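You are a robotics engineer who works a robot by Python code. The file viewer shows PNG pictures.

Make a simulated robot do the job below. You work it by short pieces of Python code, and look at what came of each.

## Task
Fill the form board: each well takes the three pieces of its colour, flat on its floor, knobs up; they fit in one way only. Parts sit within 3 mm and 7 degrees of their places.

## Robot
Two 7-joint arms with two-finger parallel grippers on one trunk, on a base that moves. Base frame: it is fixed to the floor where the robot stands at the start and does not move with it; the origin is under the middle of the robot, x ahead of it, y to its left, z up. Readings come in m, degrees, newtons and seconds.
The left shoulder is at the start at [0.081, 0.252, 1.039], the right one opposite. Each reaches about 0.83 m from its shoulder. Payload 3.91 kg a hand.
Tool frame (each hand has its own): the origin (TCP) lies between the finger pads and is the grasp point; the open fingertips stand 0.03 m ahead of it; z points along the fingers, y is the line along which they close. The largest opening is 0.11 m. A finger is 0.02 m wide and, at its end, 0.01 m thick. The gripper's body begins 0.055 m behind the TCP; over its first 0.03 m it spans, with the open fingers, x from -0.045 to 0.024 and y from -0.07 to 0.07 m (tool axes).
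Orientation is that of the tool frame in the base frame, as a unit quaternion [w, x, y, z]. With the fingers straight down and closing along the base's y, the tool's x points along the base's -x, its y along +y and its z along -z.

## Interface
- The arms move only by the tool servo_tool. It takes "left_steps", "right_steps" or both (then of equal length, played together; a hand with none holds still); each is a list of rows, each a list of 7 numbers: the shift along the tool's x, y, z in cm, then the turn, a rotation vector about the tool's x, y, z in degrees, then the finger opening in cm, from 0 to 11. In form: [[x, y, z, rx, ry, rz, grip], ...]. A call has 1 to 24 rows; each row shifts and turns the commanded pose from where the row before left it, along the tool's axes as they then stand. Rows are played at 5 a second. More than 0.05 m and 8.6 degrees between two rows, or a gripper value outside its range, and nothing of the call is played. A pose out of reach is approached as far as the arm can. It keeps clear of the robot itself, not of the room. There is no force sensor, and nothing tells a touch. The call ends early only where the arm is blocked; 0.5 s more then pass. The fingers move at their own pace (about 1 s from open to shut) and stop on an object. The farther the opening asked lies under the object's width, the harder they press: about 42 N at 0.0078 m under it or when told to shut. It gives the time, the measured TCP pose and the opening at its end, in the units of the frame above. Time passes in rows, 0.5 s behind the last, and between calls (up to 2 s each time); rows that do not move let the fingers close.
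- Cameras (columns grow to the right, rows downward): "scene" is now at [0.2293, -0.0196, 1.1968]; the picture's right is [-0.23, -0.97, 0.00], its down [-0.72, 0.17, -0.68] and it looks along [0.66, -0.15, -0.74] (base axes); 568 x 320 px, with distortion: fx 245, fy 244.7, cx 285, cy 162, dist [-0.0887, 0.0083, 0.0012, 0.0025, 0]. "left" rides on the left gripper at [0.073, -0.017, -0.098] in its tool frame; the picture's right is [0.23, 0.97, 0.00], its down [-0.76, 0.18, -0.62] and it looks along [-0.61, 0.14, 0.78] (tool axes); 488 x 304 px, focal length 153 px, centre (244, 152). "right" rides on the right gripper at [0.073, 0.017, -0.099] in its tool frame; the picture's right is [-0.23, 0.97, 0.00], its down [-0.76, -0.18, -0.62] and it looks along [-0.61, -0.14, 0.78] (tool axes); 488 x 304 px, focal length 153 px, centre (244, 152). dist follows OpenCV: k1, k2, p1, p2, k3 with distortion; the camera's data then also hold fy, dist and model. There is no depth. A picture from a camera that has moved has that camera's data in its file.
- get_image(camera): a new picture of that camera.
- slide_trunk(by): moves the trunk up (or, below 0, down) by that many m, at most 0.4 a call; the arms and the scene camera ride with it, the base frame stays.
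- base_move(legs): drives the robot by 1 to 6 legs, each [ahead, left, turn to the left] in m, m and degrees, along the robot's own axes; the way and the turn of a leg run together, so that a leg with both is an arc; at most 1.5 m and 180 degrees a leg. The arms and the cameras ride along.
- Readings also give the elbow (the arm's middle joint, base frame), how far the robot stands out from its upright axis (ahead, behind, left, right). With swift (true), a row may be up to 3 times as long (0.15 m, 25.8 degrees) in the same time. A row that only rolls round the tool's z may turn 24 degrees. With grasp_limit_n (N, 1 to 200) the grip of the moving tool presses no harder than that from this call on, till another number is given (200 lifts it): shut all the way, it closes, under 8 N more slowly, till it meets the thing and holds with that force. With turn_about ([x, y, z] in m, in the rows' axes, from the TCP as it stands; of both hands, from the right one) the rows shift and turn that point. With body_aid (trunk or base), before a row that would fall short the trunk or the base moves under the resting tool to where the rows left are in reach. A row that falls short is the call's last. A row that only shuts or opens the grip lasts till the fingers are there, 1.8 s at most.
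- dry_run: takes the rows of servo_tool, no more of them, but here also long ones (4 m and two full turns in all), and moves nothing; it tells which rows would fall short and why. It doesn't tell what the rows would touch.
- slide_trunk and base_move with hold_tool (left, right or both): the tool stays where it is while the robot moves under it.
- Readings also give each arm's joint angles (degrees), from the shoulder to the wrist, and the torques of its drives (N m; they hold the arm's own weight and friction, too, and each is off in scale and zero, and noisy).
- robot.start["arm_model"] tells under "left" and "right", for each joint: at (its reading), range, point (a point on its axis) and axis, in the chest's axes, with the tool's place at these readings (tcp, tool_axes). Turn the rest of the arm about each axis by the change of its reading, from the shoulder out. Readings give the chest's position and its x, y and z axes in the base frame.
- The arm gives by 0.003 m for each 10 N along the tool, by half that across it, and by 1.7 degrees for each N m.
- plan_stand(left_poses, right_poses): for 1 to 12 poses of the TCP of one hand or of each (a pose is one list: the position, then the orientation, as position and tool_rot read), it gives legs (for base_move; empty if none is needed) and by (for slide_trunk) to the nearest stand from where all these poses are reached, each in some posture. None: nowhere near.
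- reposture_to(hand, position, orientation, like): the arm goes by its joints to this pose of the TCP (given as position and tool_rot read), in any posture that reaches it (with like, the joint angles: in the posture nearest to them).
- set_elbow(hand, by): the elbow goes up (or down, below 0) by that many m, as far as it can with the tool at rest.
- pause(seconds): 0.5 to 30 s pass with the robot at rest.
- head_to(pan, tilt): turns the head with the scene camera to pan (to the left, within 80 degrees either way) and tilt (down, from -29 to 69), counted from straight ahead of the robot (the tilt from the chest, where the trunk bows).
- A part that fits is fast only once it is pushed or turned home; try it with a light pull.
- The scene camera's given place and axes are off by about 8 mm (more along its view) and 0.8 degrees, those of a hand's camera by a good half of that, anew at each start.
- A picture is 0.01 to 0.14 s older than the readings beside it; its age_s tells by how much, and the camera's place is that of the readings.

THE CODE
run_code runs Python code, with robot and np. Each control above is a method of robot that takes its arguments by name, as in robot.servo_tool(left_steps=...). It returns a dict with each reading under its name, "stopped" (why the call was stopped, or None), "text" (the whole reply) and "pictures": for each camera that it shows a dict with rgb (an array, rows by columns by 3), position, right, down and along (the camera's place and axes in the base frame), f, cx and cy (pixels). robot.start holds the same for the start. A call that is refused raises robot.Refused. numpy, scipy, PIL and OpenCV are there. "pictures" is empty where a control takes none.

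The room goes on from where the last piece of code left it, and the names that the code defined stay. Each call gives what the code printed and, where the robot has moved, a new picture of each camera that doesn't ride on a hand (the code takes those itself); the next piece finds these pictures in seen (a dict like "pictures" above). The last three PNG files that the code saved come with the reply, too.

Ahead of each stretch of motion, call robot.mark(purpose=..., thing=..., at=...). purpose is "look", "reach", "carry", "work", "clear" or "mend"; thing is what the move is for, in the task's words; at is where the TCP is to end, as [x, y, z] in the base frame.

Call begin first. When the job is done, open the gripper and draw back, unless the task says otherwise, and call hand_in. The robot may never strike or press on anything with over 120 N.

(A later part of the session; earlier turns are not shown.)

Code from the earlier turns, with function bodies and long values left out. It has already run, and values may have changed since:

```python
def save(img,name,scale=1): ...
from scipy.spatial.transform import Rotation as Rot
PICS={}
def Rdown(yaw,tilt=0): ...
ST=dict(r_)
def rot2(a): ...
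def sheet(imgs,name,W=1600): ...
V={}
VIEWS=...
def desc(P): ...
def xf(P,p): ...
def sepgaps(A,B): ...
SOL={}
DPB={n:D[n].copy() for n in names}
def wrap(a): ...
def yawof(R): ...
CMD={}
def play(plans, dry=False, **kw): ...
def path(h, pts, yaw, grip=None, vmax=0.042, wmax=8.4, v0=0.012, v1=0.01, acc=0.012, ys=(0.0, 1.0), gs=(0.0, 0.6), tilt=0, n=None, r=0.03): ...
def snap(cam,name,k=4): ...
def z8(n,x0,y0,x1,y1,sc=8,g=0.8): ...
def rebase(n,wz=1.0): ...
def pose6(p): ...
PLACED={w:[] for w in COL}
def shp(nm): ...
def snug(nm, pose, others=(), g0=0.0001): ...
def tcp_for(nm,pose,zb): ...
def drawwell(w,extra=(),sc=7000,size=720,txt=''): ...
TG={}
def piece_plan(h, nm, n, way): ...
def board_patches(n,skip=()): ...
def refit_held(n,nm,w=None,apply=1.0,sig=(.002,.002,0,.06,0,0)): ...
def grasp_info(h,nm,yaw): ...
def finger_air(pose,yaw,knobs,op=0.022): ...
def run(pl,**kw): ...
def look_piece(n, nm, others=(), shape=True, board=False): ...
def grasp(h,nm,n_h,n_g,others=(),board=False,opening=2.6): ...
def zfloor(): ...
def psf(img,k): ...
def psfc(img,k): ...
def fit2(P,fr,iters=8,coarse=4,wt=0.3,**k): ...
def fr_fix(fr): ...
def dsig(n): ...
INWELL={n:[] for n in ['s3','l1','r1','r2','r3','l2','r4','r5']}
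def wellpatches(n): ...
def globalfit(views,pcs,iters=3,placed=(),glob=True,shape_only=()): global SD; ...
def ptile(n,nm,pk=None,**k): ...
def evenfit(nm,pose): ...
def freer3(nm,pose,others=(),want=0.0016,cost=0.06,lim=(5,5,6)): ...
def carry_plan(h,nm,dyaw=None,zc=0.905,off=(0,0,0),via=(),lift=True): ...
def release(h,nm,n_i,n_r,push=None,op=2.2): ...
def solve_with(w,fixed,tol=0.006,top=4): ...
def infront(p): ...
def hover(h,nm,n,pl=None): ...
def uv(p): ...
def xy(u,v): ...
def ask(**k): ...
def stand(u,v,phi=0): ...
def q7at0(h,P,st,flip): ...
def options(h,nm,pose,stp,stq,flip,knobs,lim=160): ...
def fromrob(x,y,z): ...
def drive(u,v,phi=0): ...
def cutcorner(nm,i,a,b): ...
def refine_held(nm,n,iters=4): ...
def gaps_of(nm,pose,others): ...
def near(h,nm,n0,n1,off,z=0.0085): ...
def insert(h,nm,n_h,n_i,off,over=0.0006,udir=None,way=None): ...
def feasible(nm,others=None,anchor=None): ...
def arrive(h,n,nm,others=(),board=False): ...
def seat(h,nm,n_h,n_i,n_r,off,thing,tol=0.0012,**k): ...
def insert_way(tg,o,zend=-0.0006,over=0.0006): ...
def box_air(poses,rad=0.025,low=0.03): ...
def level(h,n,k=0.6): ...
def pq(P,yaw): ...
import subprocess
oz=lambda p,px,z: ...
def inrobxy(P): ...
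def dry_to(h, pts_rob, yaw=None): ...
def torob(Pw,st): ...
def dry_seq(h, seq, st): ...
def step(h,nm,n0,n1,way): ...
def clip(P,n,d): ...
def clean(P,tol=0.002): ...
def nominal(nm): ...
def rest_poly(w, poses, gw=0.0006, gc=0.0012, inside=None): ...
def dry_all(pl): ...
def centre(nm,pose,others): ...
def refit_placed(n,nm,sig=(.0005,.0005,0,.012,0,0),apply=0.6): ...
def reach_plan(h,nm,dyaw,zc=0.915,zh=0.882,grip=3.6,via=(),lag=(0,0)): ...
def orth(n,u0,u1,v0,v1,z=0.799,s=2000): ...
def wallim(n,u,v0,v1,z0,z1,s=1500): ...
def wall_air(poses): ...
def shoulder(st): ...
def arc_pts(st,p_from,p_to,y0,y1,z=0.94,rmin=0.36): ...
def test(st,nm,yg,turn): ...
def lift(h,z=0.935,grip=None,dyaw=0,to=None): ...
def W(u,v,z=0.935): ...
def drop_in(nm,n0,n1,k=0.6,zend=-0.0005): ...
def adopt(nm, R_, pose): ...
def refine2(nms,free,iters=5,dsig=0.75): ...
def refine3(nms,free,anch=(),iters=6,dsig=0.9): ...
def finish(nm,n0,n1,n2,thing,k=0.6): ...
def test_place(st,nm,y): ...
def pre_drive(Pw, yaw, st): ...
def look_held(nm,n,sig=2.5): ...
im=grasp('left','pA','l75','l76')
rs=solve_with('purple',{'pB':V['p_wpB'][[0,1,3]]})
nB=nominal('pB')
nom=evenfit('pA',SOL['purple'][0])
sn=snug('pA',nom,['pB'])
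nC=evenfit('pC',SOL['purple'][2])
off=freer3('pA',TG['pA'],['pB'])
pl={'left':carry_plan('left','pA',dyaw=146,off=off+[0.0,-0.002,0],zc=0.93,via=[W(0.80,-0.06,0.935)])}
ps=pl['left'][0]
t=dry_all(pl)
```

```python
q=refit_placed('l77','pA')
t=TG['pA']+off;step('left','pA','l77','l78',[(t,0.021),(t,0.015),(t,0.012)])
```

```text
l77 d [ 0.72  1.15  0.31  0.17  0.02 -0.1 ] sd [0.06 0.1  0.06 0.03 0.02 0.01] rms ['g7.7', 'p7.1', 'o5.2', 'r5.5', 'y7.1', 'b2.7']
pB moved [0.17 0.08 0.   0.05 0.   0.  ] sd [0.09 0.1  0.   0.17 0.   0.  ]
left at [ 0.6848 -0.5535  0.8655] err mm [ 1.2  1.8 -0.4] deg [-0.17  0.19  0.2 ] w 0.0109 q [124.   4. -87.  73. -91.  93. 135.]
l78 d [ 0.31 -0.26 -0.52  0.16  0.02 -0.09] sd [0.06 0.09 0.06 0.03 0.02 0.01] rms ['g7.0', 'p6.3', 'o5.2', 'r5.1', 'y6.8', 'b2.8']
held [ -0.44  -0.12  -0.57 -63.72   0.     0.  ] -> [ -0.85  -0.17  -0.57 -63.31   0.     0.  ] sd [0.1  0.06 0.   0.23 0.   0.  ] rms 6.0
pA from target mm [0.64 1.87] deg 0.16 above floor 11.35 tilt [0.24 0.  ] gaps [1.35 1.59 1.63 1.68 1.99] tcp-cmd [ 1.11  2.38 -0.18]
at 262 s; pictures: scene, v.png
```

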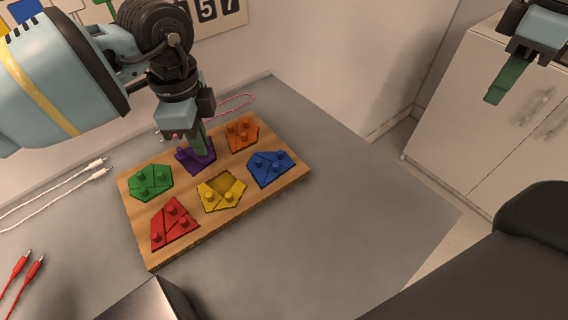

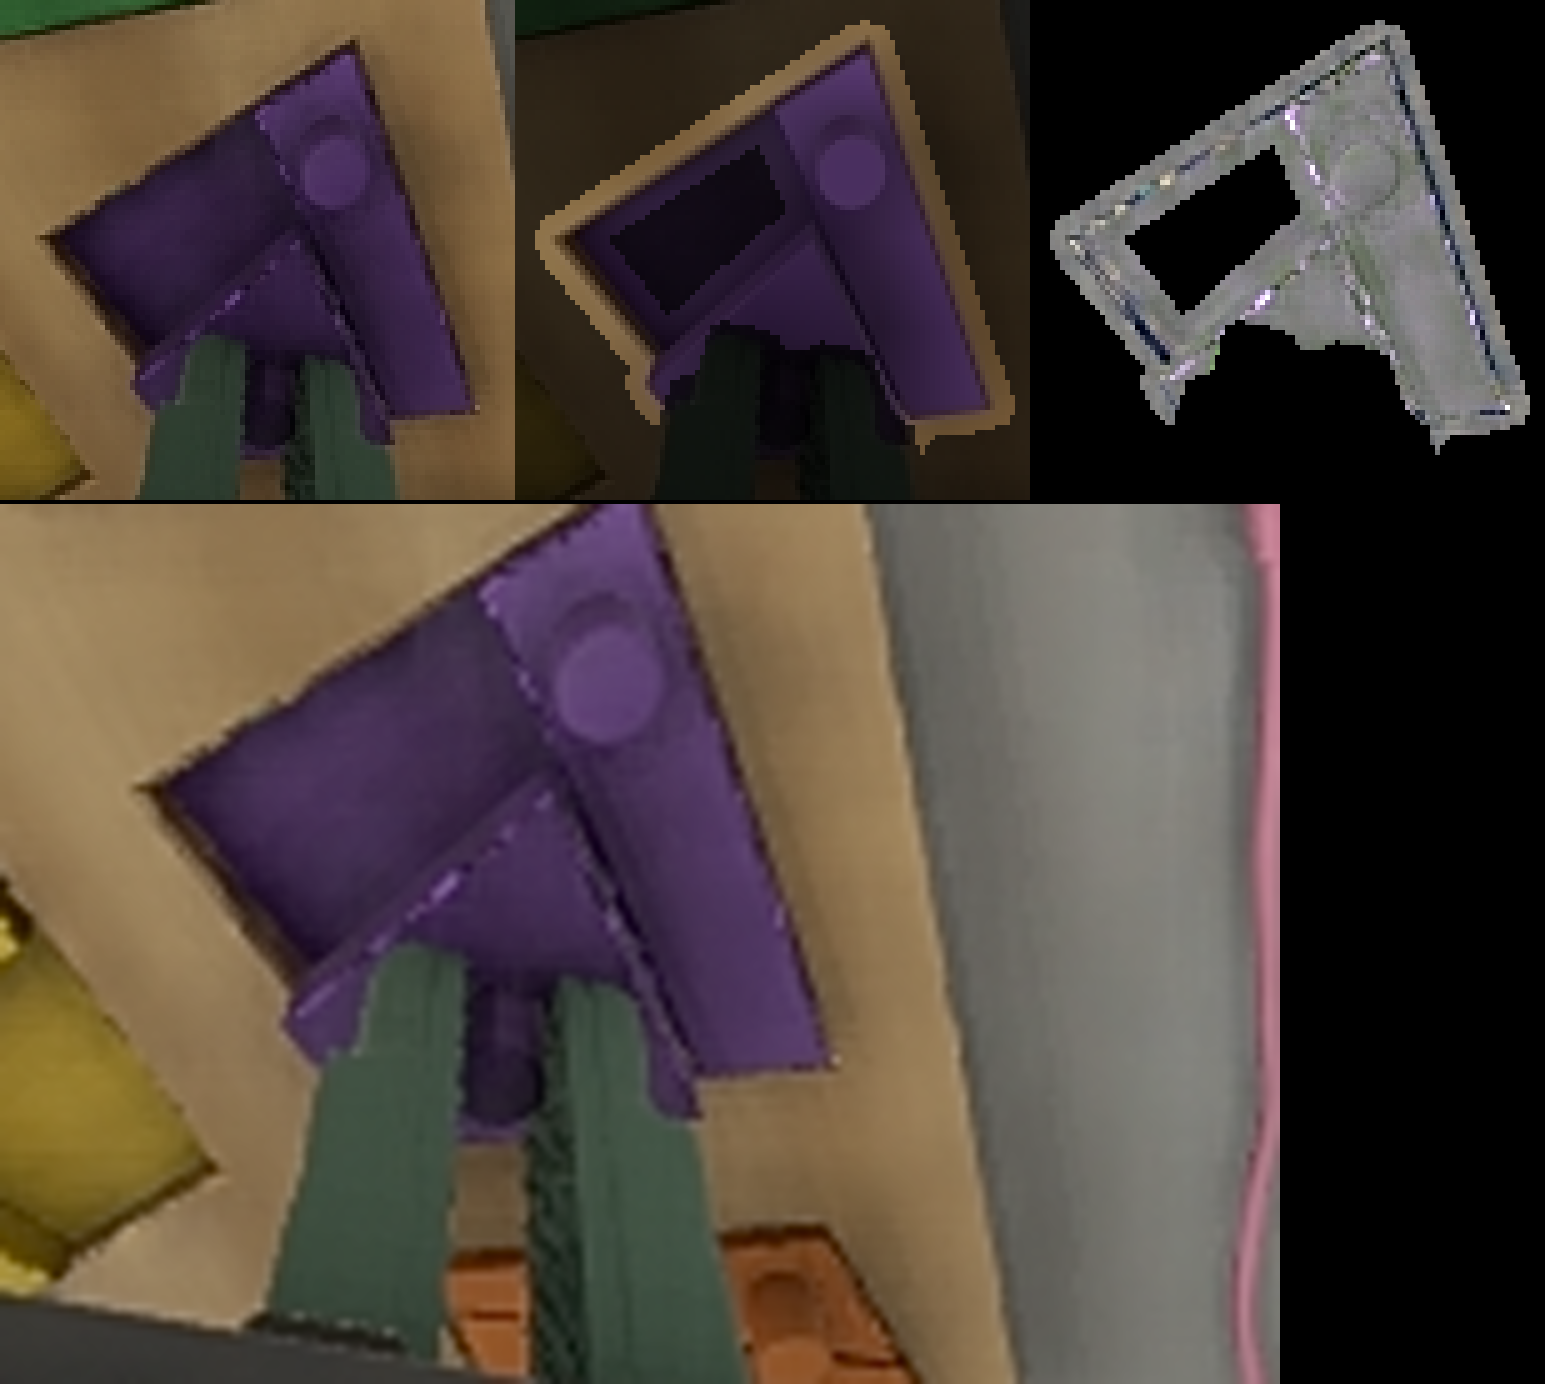

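```python
ok=seat('left','pA','l78','l79','l80',off,'purple piece',over=0.0003,udir=(-0.63,-0.77))
```

```text
left at [ 0.6826 -0.5534  0.8551] err mm [-0.2  4.   1.2] deg [-0.03  0.11 -0.13] w 0.0109 q [123.   4. -87.  72. -92.  92. 135.]
l79 d [ 0.04 -0.04  1.39  0.15 -0.   -0.08] sd [0.06 0.08 0.05 0.03 0.02 0.01] rms ['g7.5', 'p6.8', 'o6.7', 'r5.7', 'y8.1', 'b3.1']
held [ -0.44  -0.12  -0.57 -63.72   0.     0.  ] -> [ -0.27  -0.65  -0.57 -64.73   0.     0.  ] sd [0.15 0.11 0.   0.32 0.   0.  ] rms 6.4
pA from target mm [-0.15  0.17] deg -0.25 above floor 0.65 tilt [ 0.14 -0.1 ] gaps [0.14 0.3  1.22 1.44 1.57] tcp-cmd [1.08 2.71 1.07]
left at [ 0.6824 -0.5551  0.854 ] err mm [-0.4  2.3  0.1] deg [-0.03  0.11 -0.13] w 0.0217 q [123.   4. -87.  72. -92.  92. 135.]
l80 d [-0.44 -0.35 -1.06  0.12  0.05  0.01] sd [0.06 0.08 0.05 0.03 0.02 0.01] rms ['g7.7', 'p6.5', 'o6.5', 'r6.0', 'y8.1', 'b2.8']
let go: moved [0.   0.19 0.   0.17 0.   0.  ] from target [-0.15  0.36] -0.08 gaps [0.36 0.39 1.21 1.36 1.67 1.72] tcp moved [-0.52 -0.13 -1.12]
at 265 s; pictures: scene, v.png
```

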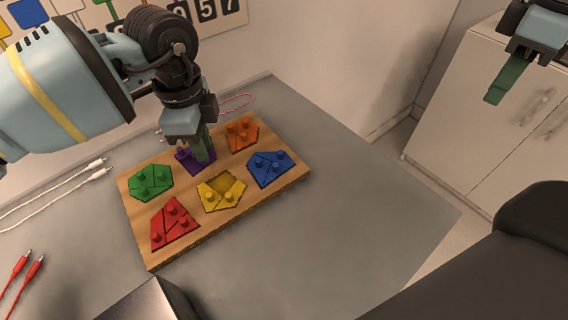

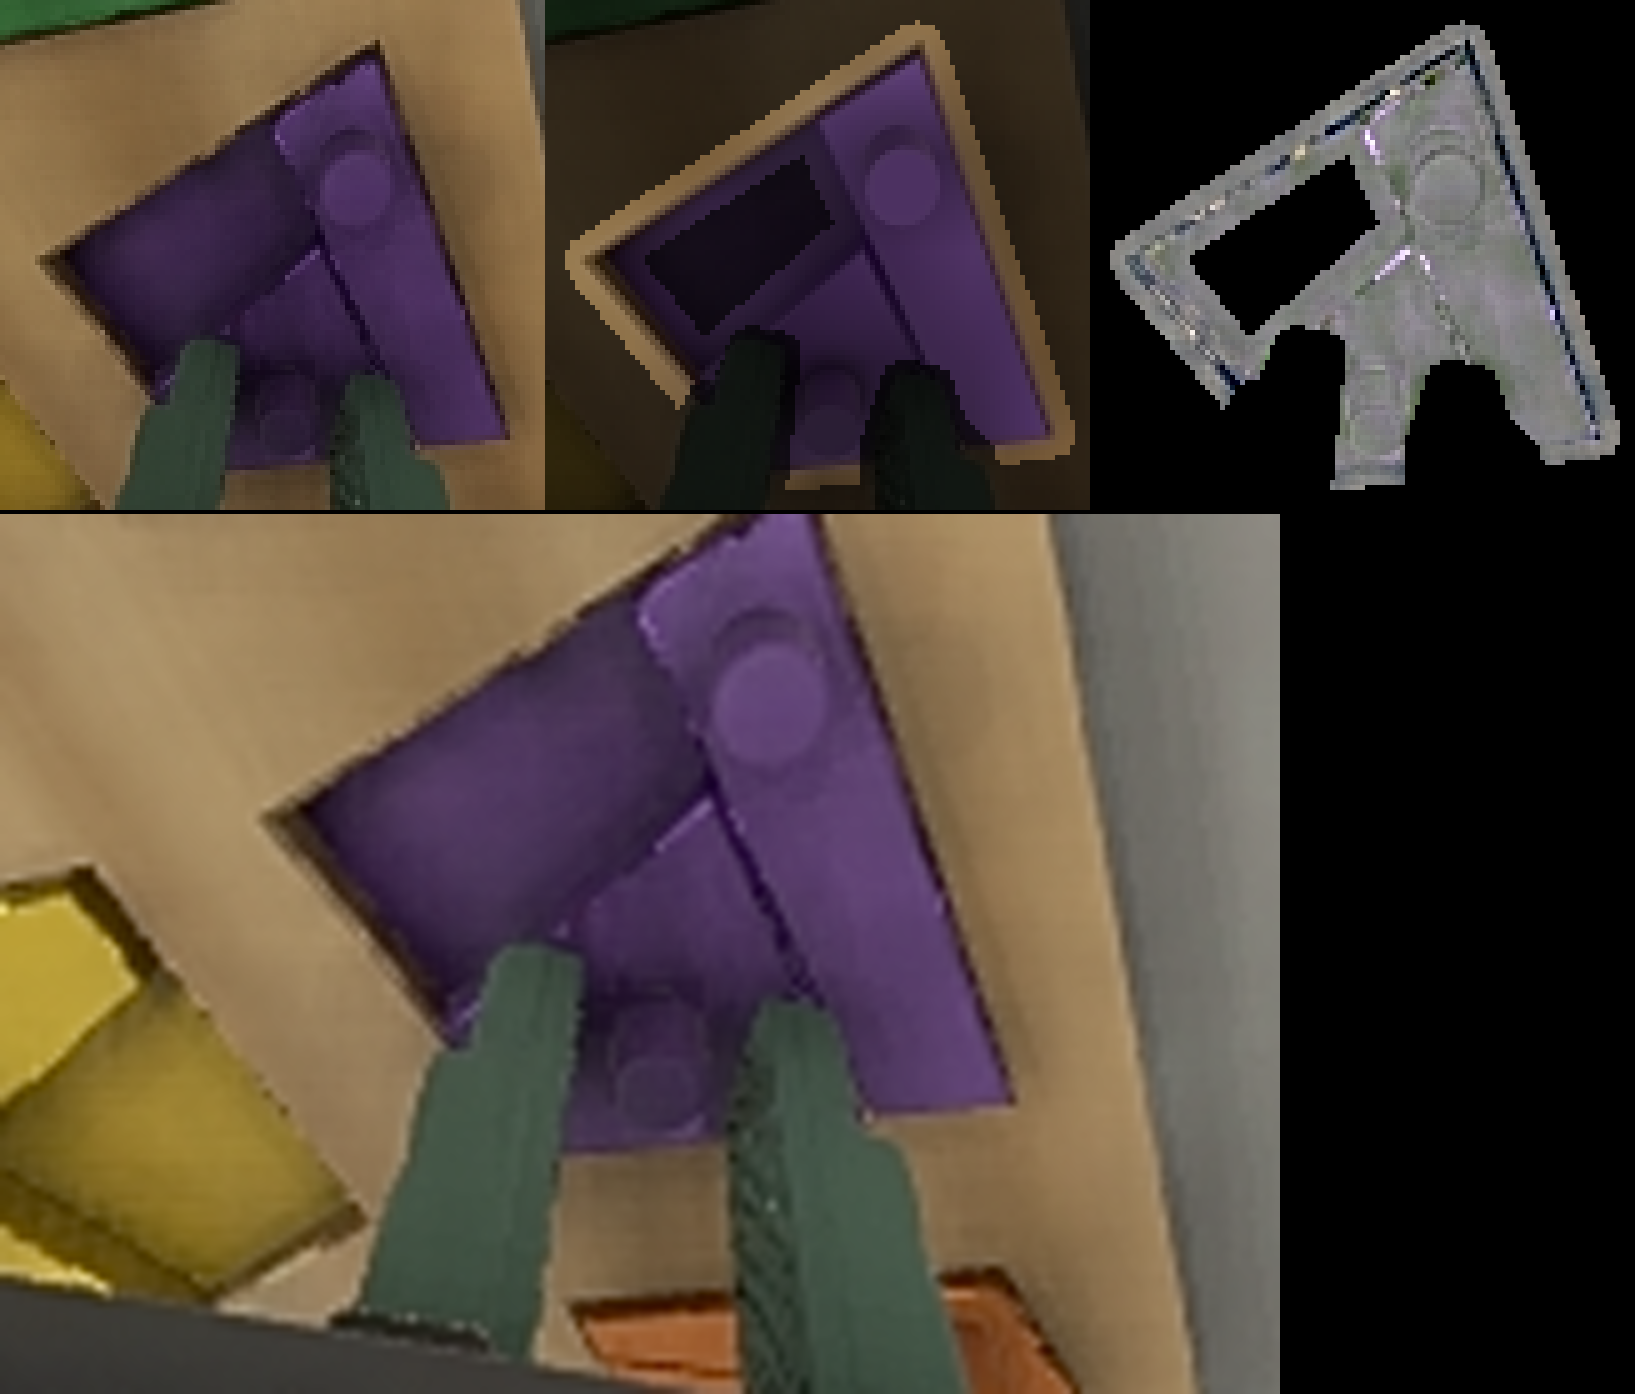

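```python
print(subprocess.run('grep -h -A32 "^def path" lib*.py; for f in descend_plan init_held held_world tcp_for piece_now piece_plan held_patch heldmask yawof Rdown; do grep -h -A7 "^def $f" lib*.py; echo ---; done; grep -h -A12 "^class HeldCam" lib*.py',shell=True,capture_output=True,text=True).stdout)
p=PICS['s1'];print('side leg',uv(oz(p,(287,257),0.0)),uv(oz(p,(283,255),0.0)),uv(oz(p,(291,255),0.0)))
p=PICS['s0'];print('legs s0',uv(oz(p,(190,302),0.0)),uv(oz(p,(162,263),0.0)))
def pqR(P,R):
    q=Rot.from_matrix(R).as_quat();return [float(x) for x in np.r_[P,q[3],q[:3]]]
def Rt(yaw,tilt): return Rdown(yaw)@Rot.from_euler('y',tilt,degrees=True).as_matrix()
py=np.r_[V['p_yC'][:2],0.842];pp=np.r_[V['p_pC'][:2],0.844]
print('z axis for tilt -12',uv(Rt(55,-12)[:,2]))
print('yC',ask(left_poses=[pq(py,30),pq(py+[0,0,0.06],30)]))
for t in (0,-8,-12,-16): print('pC',t,ask(left_poses=[pqR(pp,Rt(55,t)),pqR(pp+[0,0,0.05],Rt(55,t))]))
```

```text
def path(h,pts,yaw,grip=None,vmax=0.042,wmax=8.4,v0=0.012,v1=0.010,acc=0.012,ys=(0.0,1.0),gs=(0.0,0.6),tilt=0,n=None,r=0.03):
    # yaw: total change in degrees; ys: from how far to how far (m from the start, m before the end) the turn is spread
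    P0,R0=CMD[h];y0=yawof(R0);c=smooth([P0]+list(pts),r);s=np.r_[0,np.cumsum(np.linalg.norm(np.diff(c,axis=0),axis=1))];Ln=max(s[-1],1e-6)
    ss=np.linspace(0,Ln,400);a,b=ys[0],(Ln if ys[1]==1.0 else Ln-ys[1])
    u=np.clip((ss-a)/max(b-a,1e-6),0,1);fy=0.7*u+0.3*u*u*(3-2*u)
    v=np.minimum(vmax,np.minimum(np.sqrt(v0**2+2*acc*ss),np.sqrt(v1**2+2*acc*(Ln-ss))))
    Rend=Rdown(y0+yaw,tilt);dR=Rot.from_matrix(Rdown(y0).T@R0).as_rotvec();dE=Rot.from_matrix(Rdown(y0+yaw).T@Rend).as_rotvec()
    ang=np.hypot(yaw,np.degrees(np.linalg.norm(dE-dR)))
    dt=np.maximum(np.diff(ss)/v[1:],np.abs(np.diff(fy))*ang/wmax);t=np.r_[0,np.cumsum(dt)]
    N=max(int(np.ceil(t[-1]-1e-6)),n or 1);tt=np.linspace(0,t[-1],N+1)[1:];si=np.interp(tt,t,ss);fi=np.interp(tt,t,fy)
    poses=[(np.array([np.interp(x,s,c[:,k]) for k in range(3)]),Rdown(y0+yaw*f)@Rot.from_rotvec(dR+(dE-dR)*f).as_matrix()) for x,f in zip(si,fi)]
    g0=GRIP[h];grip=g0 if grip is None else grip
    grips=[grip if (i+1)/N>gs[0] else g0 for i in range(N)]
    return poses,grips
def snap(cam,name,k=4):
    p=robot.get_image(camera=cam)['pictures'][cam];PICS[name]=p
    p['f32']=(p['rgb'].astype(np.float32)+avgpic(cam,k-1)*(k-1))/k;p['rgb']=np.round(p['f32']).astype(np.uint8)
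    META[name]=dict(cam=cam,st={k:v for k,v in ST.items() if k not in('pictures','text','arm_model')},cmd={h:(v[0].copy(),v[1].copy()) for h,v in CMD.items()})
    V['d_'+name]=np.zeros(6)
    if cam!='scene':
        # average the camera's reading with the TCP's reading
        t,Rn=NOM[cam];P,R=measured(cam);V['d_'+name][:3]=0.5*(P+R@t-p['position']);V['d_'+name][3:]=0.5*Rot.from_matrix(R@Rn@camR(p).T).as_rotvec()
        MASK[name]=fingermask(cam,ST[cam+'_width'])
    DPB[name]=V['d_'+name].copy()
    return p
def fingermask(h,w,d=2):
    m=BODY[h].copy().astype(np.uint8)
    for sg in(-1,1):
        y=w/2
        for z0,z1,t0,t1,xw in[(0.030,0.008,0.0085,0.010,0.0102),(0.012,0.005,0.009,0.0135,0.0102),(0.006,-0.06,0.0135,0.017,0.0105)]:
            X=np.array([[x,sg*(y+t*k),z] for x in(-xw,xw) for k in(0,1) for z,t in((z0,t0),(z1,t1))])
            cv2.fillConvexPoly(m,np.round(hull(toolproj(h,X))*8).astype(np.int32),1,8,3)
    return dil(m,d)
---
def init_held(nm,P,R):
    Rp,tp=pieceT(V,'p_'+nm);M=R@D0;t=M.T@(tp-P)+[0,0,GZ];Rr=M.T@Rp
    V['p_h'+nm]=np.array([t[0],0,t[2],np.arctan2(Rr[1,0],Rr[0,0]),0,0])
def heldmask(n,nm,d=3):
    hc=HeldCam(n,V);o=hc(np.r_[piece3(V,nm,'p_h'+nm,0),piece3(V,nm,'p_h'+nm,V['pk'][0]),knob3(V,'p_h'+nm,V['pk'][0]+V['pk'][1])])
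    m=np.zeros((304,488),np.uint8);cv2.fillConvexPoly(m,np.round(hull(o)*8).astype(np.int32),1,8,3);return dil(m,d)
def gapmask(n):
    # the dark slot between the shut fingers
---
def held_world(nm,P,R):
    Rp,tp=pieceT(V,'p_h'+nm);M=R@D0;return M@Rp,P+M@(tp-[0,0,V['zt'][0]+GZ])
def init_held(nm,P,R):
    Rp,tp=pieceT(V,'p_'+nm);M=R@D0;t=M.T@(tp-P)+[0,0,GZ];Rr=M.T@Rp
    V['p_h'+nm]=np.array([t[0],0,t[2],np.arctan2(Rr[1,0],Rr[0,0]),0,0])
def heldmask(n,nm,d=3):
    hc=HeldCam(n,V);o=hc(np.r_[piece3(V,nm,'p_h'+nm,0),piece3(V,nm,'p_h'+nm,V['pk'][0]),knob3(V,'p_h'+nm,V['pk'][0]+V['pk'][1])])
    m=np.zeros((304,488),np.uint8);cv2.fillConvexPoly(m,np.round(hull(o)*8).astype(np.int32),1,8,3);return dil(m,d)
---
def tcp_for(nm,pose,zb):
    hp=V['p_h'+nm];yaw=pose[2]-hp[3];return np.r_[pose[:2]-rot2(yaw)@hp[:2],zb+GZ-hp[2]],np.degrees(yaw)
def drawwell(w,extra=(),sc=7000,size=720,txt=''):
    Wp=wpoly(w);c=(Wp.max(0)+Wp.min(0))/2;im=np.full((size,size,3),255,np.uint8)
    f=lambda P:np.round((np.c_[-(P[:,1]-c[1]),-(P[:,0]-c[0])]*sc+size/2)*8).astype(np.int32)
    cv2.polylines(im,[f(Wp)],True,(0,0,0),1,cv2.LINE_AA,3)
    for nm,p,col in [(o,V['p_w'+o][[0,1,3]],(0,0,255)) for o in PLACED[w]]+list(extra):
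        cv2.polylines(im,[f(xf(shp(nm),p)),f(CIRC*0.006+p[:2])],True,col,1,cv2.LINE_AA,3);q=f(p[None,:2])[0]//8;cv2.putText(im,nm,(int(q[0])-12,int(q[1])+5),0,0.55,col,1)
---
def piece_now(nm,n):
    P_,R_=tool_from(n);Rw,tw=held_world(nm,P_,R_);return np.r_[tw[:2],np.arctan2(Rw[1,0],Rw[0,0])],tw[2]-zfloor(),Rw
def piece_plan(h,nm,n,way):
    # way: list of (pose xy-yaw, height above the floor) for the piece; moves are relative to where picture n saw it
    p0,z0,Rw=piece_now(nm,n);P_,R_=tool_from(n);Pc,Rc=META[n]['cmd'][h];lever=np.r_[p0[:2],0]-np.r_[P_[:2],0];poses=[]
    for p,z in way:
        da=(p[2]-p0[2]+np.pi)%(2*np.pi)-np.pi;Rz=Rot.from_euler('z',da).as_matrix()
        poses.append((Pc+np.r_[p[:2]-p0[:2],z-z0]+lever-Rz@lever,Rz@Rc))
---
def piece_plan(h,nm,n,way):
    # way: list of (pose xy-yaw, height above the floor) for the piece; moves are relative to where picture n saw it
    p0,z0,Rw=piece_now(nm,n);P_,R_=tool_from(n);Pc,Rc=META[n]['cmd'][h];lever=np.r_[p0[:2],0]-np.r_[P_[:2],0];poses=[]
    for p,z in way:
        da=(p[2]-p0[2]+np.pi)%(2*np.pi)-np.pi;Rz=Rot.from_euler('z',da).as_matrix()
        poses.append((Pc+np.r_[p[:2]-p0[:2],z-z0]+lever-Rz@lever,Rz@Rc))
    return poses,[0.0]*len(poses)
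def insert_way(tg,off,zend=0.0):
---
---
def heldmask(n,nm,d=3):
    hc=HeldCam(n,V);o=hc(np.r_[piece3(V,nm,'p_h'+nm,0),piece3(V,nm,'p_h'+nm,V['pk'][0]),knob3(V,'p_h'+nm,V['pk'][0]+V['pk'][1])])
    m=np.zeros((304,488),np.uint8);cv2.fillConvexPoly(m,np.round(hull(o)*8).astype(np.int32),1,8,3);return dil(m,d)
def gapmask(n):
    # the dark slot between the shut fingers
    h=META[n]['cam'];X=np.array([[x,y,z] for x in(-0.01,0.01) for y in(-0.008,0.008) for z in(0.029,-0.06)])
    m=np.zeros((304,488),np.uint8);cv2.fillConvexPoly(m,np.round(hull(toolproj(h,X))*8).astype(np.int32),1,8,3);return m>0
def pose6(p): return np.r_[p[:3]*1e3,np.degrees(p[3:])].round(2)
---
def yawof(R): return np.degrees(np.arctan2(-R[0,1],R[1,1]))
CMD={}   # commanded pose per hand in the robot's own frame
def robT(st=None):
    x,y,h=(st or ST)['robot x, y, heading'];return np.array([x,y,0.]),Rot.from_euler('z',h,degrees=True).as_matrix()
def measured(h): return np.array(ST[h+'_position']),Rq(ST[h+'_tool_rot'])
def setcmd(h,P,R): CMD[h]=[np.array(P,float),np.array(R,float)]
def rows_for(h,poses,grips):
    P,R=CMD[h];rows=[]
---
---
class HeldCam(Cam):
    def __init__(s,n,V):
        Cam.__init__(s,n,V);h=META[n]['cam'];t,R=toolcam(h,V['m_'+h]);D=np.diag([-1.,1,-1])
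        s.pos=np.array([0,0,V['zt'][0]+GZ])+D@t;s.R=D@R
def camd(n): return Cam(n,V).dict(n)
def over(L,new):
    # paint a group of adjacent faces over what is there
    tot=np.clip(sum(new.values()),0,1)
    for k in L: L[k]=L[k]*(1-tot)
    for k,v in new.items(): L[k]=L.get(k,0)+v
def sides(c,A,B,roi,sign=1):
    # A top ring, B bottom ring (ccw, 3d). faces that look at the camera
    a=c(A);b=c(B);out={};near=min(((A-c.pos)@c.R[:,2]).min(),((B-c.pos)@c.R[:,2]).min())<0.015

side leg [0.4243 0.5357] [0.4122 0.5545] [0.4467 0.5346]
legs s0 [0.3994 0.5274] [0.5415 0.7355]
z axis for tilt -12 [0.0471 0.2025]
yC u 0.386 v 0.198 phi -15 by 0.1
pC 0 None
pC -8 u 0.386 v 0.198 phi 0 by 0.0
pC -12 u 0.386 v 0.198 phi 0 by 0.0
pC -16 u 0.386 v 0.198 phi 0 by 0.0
at 265 s; pictures: scene
```

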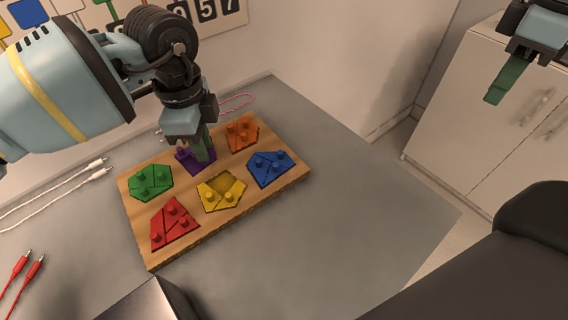

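```python
STF=(0.365,0.175,-10)
def dry_poses(h,seq,st):
    # seq of (world P, world yaw unwrapped from the present yaw, tilt), for a hypothetical stand
    ps=[];dphi=ST['robot x, y, heading'][2]+21.9-st[2];y0=yawof(CMD[h][1]);P0=CMD[h][0];t0=0
    for P_,y,tl in seq:
        P1=fromrob(*torob(P_,st));y1=y+dphi;k=int(abs(y1-y0)//150)+1
        for j in range(1,k+1): ps.append((P0+(P1-P0)*j/k,Rt(y0+(y1-y0)*j/k,t0+(tl-t0)*j/k)))
        P0,y0,t0=P1,y1,tl
    t=play({h:(ps,[0.0]*len(ps))},dry=True);return 'ok' if t.startswith('every') else t[:200]
for st in [STF,(0.355,0.165,-10),(0.365,0.185,-5)]:
    print(st,shoulder(st).round(3))
    for y in (20,35): print(' yC',y,dry_poses('left',[(W(0.84,0.4),120-360,0),(py+[0,0,0.08],y-360,0),(py-[0,0,0.002],y-360,0)],st))
    for tl in (-10,-14): print(' pC',tl,dry_poses('left',[(W(0.84,0.4),120-360,0),(W(0.8,0.8),70-360,tl),(pp+[0,0,0.06],52-360,tl),(pp-[0,0,0.002],52-360,tl)],st))
rebase('l80',wz=0.7);level('left','l80')
P0=CMD['left'][0]
pl={'left':path('left',[np.r_[P0[:2],0.925],W(0.79,0.10,0.935)],-100,grip=3.6,ys=(0.03,0.0),gs=(0.3,),r=0.025,v1=0.016)}
ps=pl['left'][0];print(len(ps),wall_air(ps),box_air(ps),dry_all(pl))
q=inrobxy(ps[-1][0]);print('after the drive',np.array(STF[:2])+rot2(np.radians(STF[2]))@q[:2],yawof(ps[-1][1]))
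```

```text
(0.365, 0.175, -10) [0.489 0.409]
 yC 20 ok
 yC 35 ok
 pC -10 ok
 pC -14 ok
(0.355, 0.165, -10) [0.479 0.399]
 yC 20 ok
 yC 35 ok
 pC -10 ok
 pC -14 ok
(0.365, 0.185, -5) [0.468 0.429]
 yC 20 ok
 yC 35 ok
 pC -10 ok
 pC -14 ok
rebase left [ 0.56  2.58 -0.06] rot [ 0.11  0.13 -0.14]
15 (0.077, 0.893) 0.101 every row is in reach
after the drive [0.8275 0.407 ] 110.11817904763599
at 265 s; pictures: scene
```

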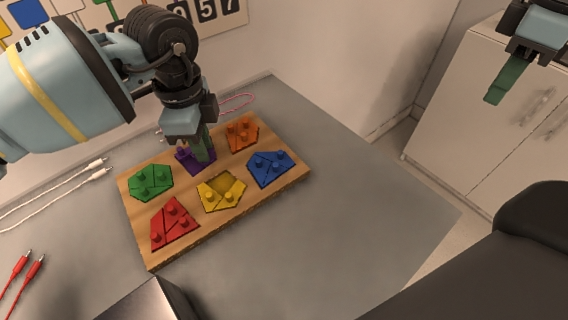

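```python
STF=(0.36,0.17,-10)
robot.mark(purpose="reach",thing="yellow piece",at=[float(V['p_yC'][0]),float(V['p_yC'][1]),0.842])
run(pl)
drive(*STF)
print(uv(CMD['left'][0]),yawof(CMD['left'][1]))
pl={'left':reach_plan('left','yC',dyaw=wrap(20-yawof(CMD['left'][1])),zc=0.925,via=[W(0.875,0.72,0.93)],lag=(-0.002,0.003))}
ps=pl['left'][0];print(len(ps),wall_air(ps),box_air(ps));t=dry_all(pl);print(t)
```

```text
15 rows
left at [ 0.7676 -0.2013  0.9335] err mm [-2.7  0.6 -1.5] deg [-0.29 -0.22 -0.17] w 0.0358 q [123.  67. -72. 125. -81. 104.  26.]
base [0.3588 0.1746] -9.9 t 271.2
[0.8203 0.4016] 115.04723674589654
14 (0.034, 0.151) 0.112
every row is in reach
at 271 s; pictures: scene
```

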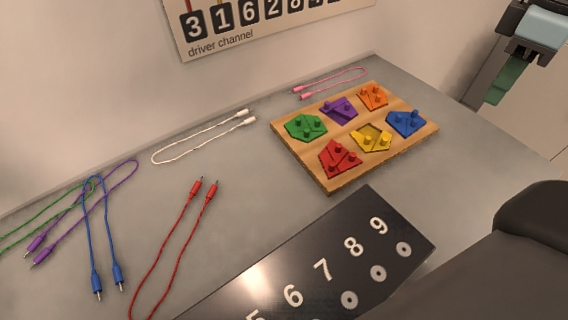

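```python
run(pl)
n='l81';h='left';snap(h,n);save(PICS[n]['rgb'],'b.png',3)
INWELL[n]=sum(PLACED.values(),[]);V['d_'+n][:3]+=[0.0,-0.002,0.0];DPB[n][:3]=V['d_'+n][:3]
P=look_piece(n,'yC',['pC'])
sheet([p.view(4) for p in P if p.ok],'v.png',W=1800)
```

```text
14 rows
left at [1.1539 0.4411 0.8811] err mm [-0.9  1.1 -0.9] deg [-0.06  0.34  0.04] w 0.0358 q [ 111.   77.  -64.   47. -102.   98. -159.]
l81 d [-1.11 -2.66 -0.48 -0.08  0.04  0.01] rms [5.9, 4.9]
at 275 s; pictures: scene, b.png, v.png
```

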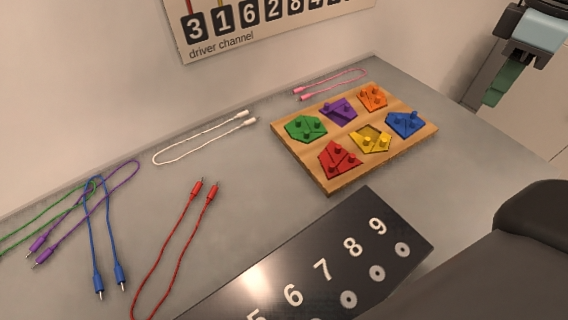

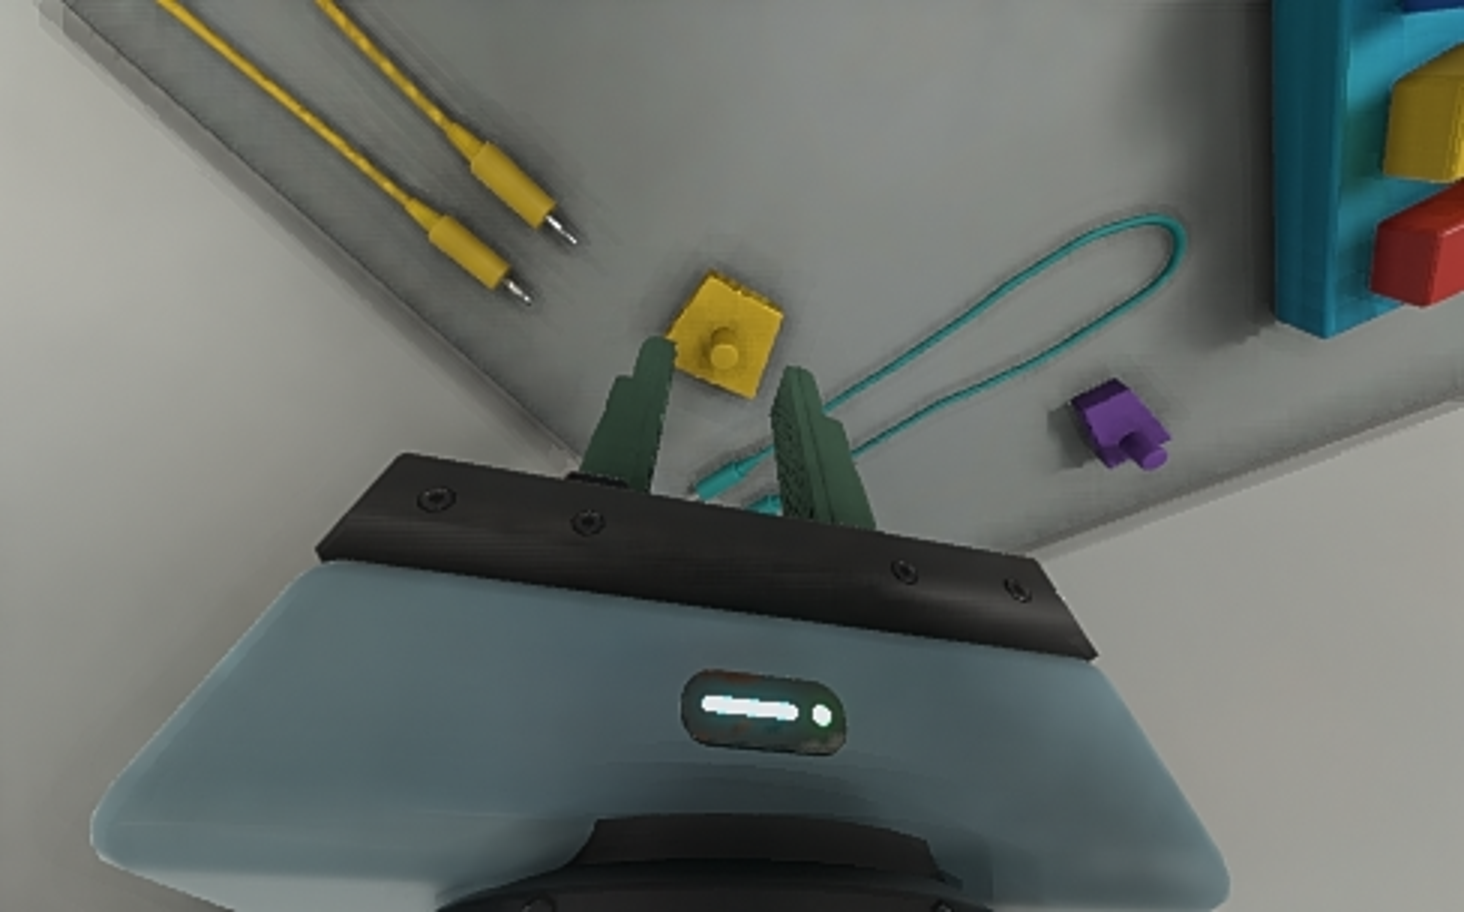

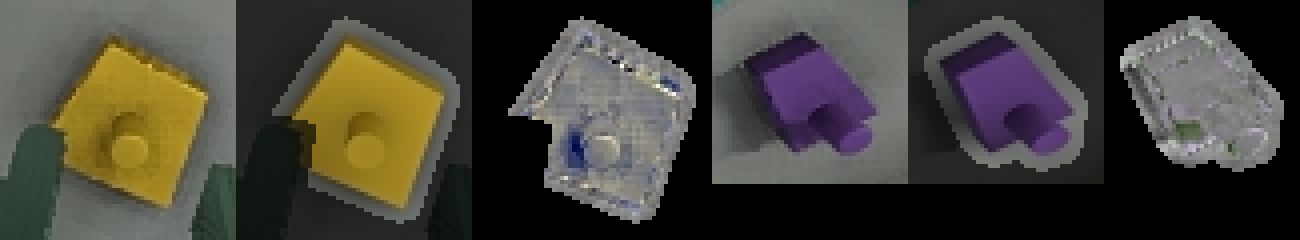

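```python
P=refine3(['yC','pC'],['l81','l63','l64','l57'],[('l63','bC'),('l63','bB'),('l64','bB'),('l57','bC'),('l57','rC')])
im=grasp('left','yC','l81','l82',others=['pC'])
refine_held('yC','l82')
refit_held('l82','yC',sig=(.002,.002,.001,.06,0,0),apply=0.4)
# the two yellow pieces in the well, from the pictures that showed them best
def refit_well(w,names,apply=0.8):
    Q=[]
    for n in names:
        Q+=[p for p in board_patches(n) if getattr(p,'w',None)==w]
    old={o:V['p_w'+o].copy() for o in PLACED[w]}
    fit2(Q,{'p_w'+o:(None,[.0005,.0005,0,.012,0,0]) for o in PLACED[w]},coarse=0)
    for o in PLACED[w]:
        print(o,'moved',pose6(V['p_w'+o]-old[o]));V['p_w'+o]=old[o]+apply*(V['p_w'+o]-old[o]);feasible(o)
    print([round(float(q.rms),1) for q in Q])
refit_well('yellow',['l60','l65','l71','l73'])
rs=solve_with('yellow',{o:V['p_w'+o][[0,1,3]] for o in ('yA','yB')});print([round(r[1]*1e3,2) for r in rs])
TG['yC']=centre('yC',rs[0][0][2],['yA','yB']);nom=evenfit('yC',TG['yC']);print(((TG['yC']-nom)*[1e3,1e3,57.3]).round(2))
sheet([im,z8('l82',180,60,320,170,5),drawwell('yellow',[('yC',TG['yC'],(255,0,0))])],'v.png',W=1700)
```

```text
yC <102> 33.2 <99> 42.6 <79> 48.8 <80> 41.1  A=1687 [1.1568 0.4371]
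pC <105> 19.6 <87> 47.2 <88> 28.7 <80> 46.1  A=1115 [1.0915 0.6319]
[('l34', 'yC', 7.2), ('l57', 'yC', 5.2), ('l63', 'yC', 4.7), ('l64', 'yC', 5.0), ('l81', 'yC', 5.8), ('l45', 'pC', 4.3), ('l57', 'pC', 6.0), ('l63', 'pC', 4.1), ('l64', 'pC', 4.3), ('l81', 'pC', 4.8), ('l63', 'bC', 5.1), ('l63', 'bB', 3.4), ('l64', 'bB', 3.3), ('l57', 'bC', 4.0), ('l57', 'rC', 3.9)]
rebase left [-2.03 -4.21 -1.04] rot [-0.07  0.33  0.02]
left at [1.1567 0.4394 0.8426] err mm [-0.1  2.3  0.8] deg [ 0.11  0.02 -0.1 ] w 0.0112 q [ 105.   76.  -65.   46.  -98.   93. -160.]
at grip: tcp-cmd [-0.81 -0.29 -0.56] seen [('piece', 4.3)]
held [  0.     0.     0.56 -20.01   0.     0.  ] -> [  1.02  -0.24   0.56 -20.23   0.     0.  ] sd [0.06 0.07 0.   0.21 0.   0.  ] rms 5.7
held [  1.02  -0.24   0.56 -20.23   0.     0.  ] -> [  1.02  -0.25   0.56 -20.24   0.     0.  ] sd [0.06 0.07 0.   0.21 0.   0.  ] rms 5.7
yC <103> 33.2 <99> 42.6 <79> 48.8 <80> 41.1  A=1687 [  1.05  -0.25   0.56 -20.25   0.     0.  ]
held [  1.05  -0.25   0.56 -20.25   0.     0.  ] -> [  1.23  -0.21   0.12 -20.24   0.     0.  ] sd [0.2  0.08 0.48 0.21 0.   0.  ] rms 5.7
yA moved [ 0.47 -0.3   0.    0.15  0.    0.  ]
yB moved [ 0.07 -0.07  0.    0.42  0.    0.  ]
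[6.9, 6.4, 6.6, 6.1]
[-0.3, -0.3, -2.0, -2.68]
yC entry offset [0.01 0.04] 0.0 air along the way [1.07, 1.06, 1.06, 1.06]
gaps [1.07 1.09 1.15 1.15 1.21 1.25 1.51 1.64]
yC g=0.80 [(33, 0.72, 0.88), (43, 0.85, 0.75)]
[ 0.13  0.46 -0.05]
at 278 s; pictures: scene, v.png
```

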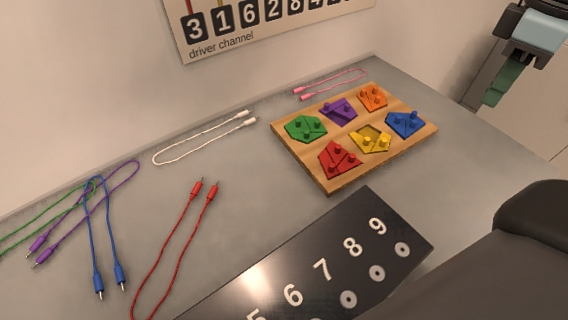

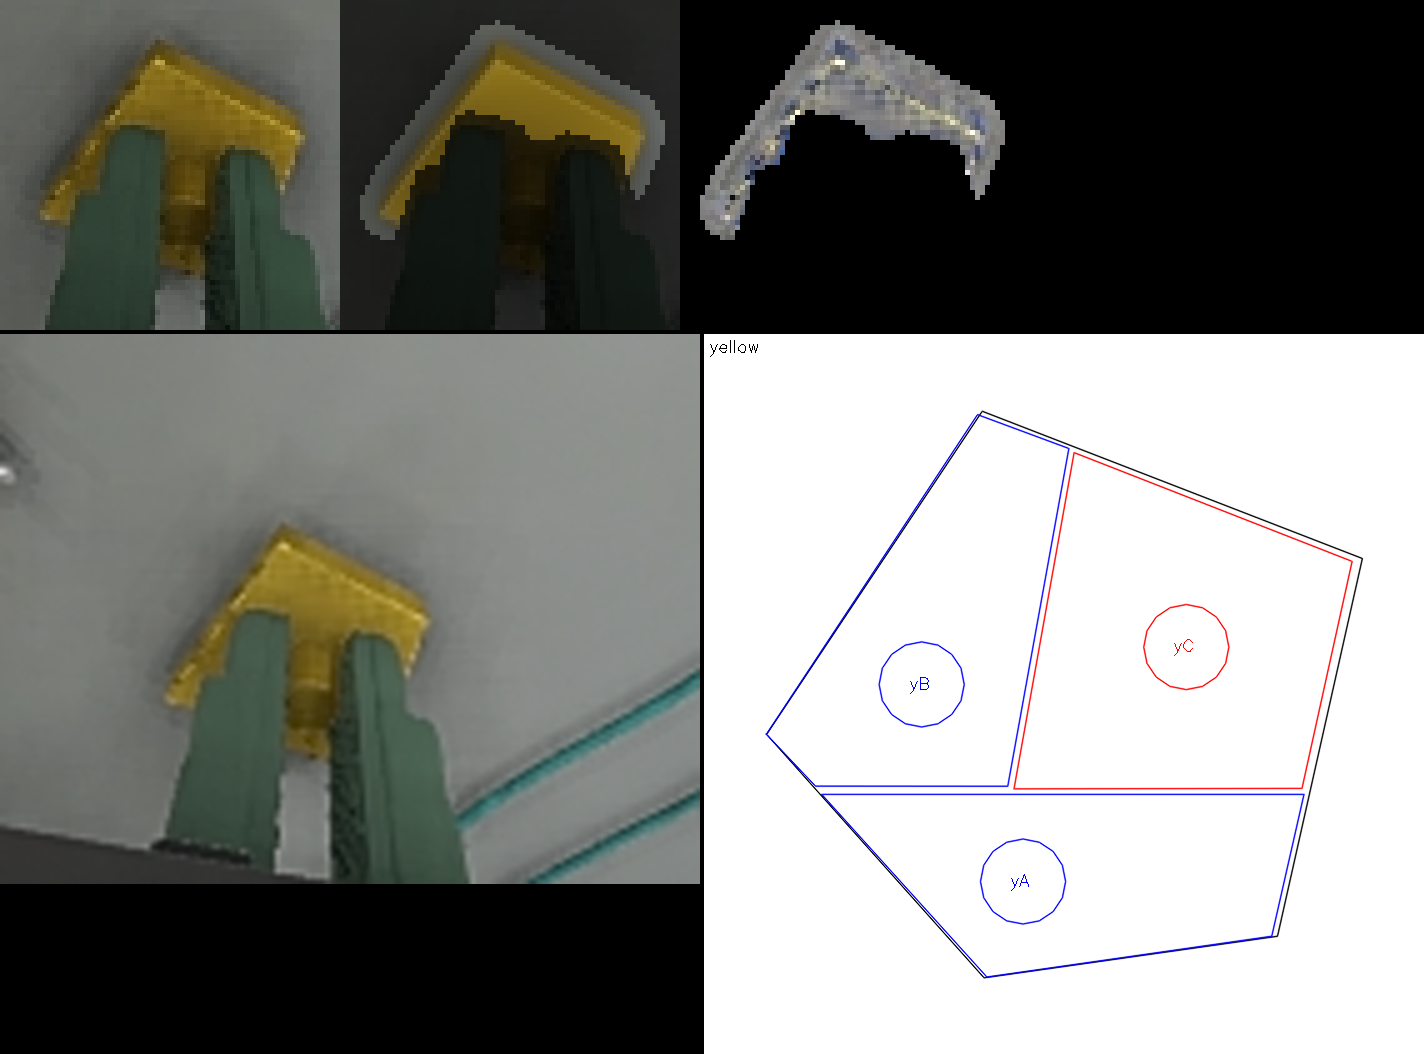

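```python
STG=(0.36,-0.055,-10)
rebase('l82',wz=0.7);level('left','l82')
Ph,yh=tcp_for('yC',TG['yC'],zfloor()+0.065)
Pp,yp=pre_drive(Ph,yh,STG);print(uv(Pp),Pp[2],yp)
P0=CMD['left'][0]
pl={'left':path('left',[np.r_[P0[:2],0.925],W(0.87,0.70,0.93),W(0.83,0.30,0.93),Pp],wrap(yp-yawof(CMD['left'][1])),ys=(0.05,0.0),r=0.025,v1=0.016)}
ps=pl['left'][0];print(len(ps),wall_air(ps),box_air(ps,rad=0.04,low=0.043))
ext=[(Pp-[0,0,0.068]+np.r_[xy(-0.005,-0.012),0],ps[-1][1])]
t=dry_all({'left':(ps+ext,[0.0]*(len(ps)+1))});print(t)
if t.startswith('every') and wall_air(ps)[0]>0.025:
    robot.mark(purpose="carry",thing="yellow piece",at=[float(TG['yC'][0]),float(TG['yC'][1]),0.853])
    run(pl);drive(*STG)
    P=look_held('yC','l83')
```

```text
rebase left [-0.81 -0.29 -0.56] rot [ 0.01  0.02 -0.01]
[ 0.7654 -0.0233] 0.9184144880911592 92.60932265299752
25 (0.034, 0.153) 0.062
every row is in reach
24 rows
left at [ 0.7133 -0.2852  0.9204] err mm [0.8 5.1 1.3] deg [0.32 0.17 0.02] w 0.0112 q [129.  -2. -84.  88. -84.  96.  34.]
1 rows
left at [ 0.7035 -0.3016  0.9212] err mm [2.  5.5 2.8] deg [ 0.24  0.09 -0.02] w 0.0112 q [130.  -6. -84.  84. -84.  96.  35.]
base [ 0.3582 -0.0566] -10.1 t 286.4
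l83 d [-0.19 -0.15  0.11  0.04 -0.08 -0.01] sd [0.07 0.19 0.08 0.05 0.02 0.01] rms ['g5.7', 'p5.7', 'o6.9', 'r4.4', 'y6.0', 'b4.3', 'b3.6']
held [  1.12  -0.23   0.38 -20.24   0.     0.  ] -> [  0.97  -0.14   0.38 -19.98   0.     0.  ] sd [0.04 0.04 0.   0.12 0.   0.  ] rms 6.7
yC from target mm [3.83 5.31] deg 0.09 above floor 66.74 tilt [ 0.1  -0.16] gaps [-4.78 -4.61 -0.55 -0.47  4.88] tcp-cmd [0.01 0.48 1.74]
at 286 s; pictures: scene, v.png, b.png
```

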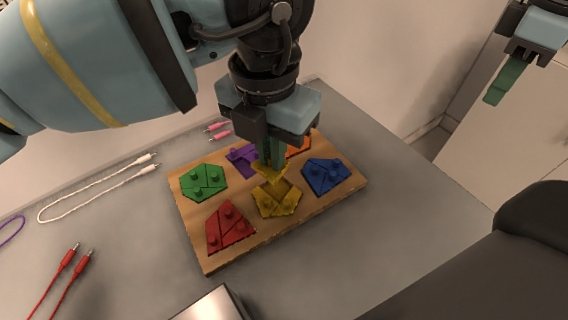

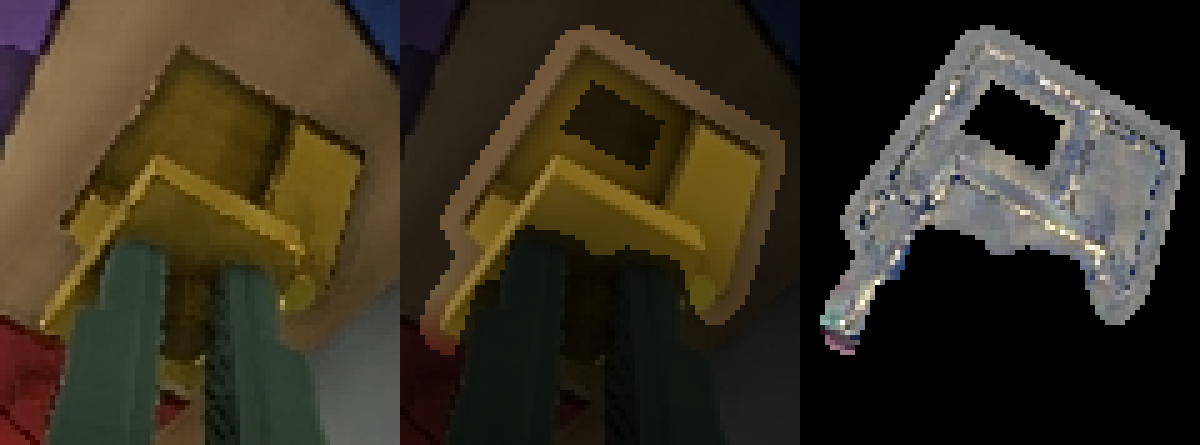

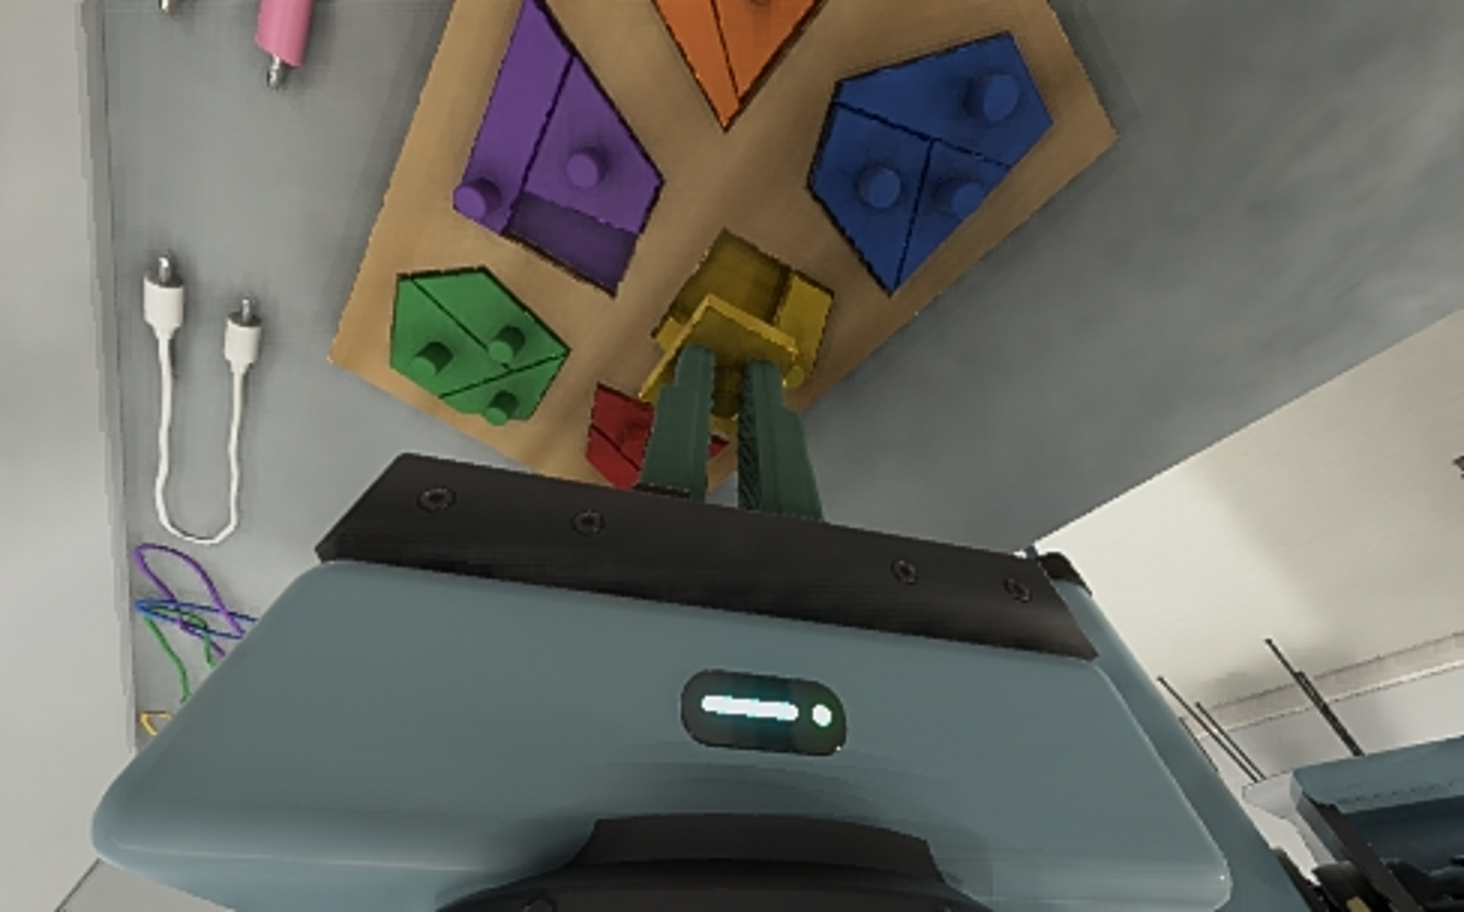

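```python
t=TG['yC'];way=[(t,0.050),(t,0.031),(t,0.018),(t,0.0125)]
tx=play({'left':piece_plan('left','yC','l83',way)},dry=True);print(tx)
if tx.startswith('every'): step('left','yC','l83','l84',way)
```

```text
every row is in reach
left at [ 0.6162 -0.5204  0.8662] err mm [-0.1  1.6  2. ] deg [0.08 0.24 0.16] w 0.0112 q [125.  -6. -88.  84. -89.  92.  35.]
l84 d [-1.02 -0.03  0.54  0.01 -0.1  -0.02] sd [0.05 0.11 0.05 0.04 0.02 0.01] rms ['g6.6', 'p5.7', 'o7.2', 'r5.1', 'y4.9', 'b4.9', 'b4.2']
held [  1.12  -0.23   0.38 -20.24   0.     0.  ] -> [  0.95  -0.18   0.38 -20.03   0.     0.  ] sd [0.05 0.05 0.   0.18 0.   0.  ] rms 6.1
yC from target mm [-0.83 -0.02] deg 0.1 above floor 13.02 tilt [ 0.11 -0.12] gaps [0.22 0.35 1.28 1.28 1.46] tcp-cmd [-0.81  0.48  2.26]
at 288 s; pictures: scene, v.png
```

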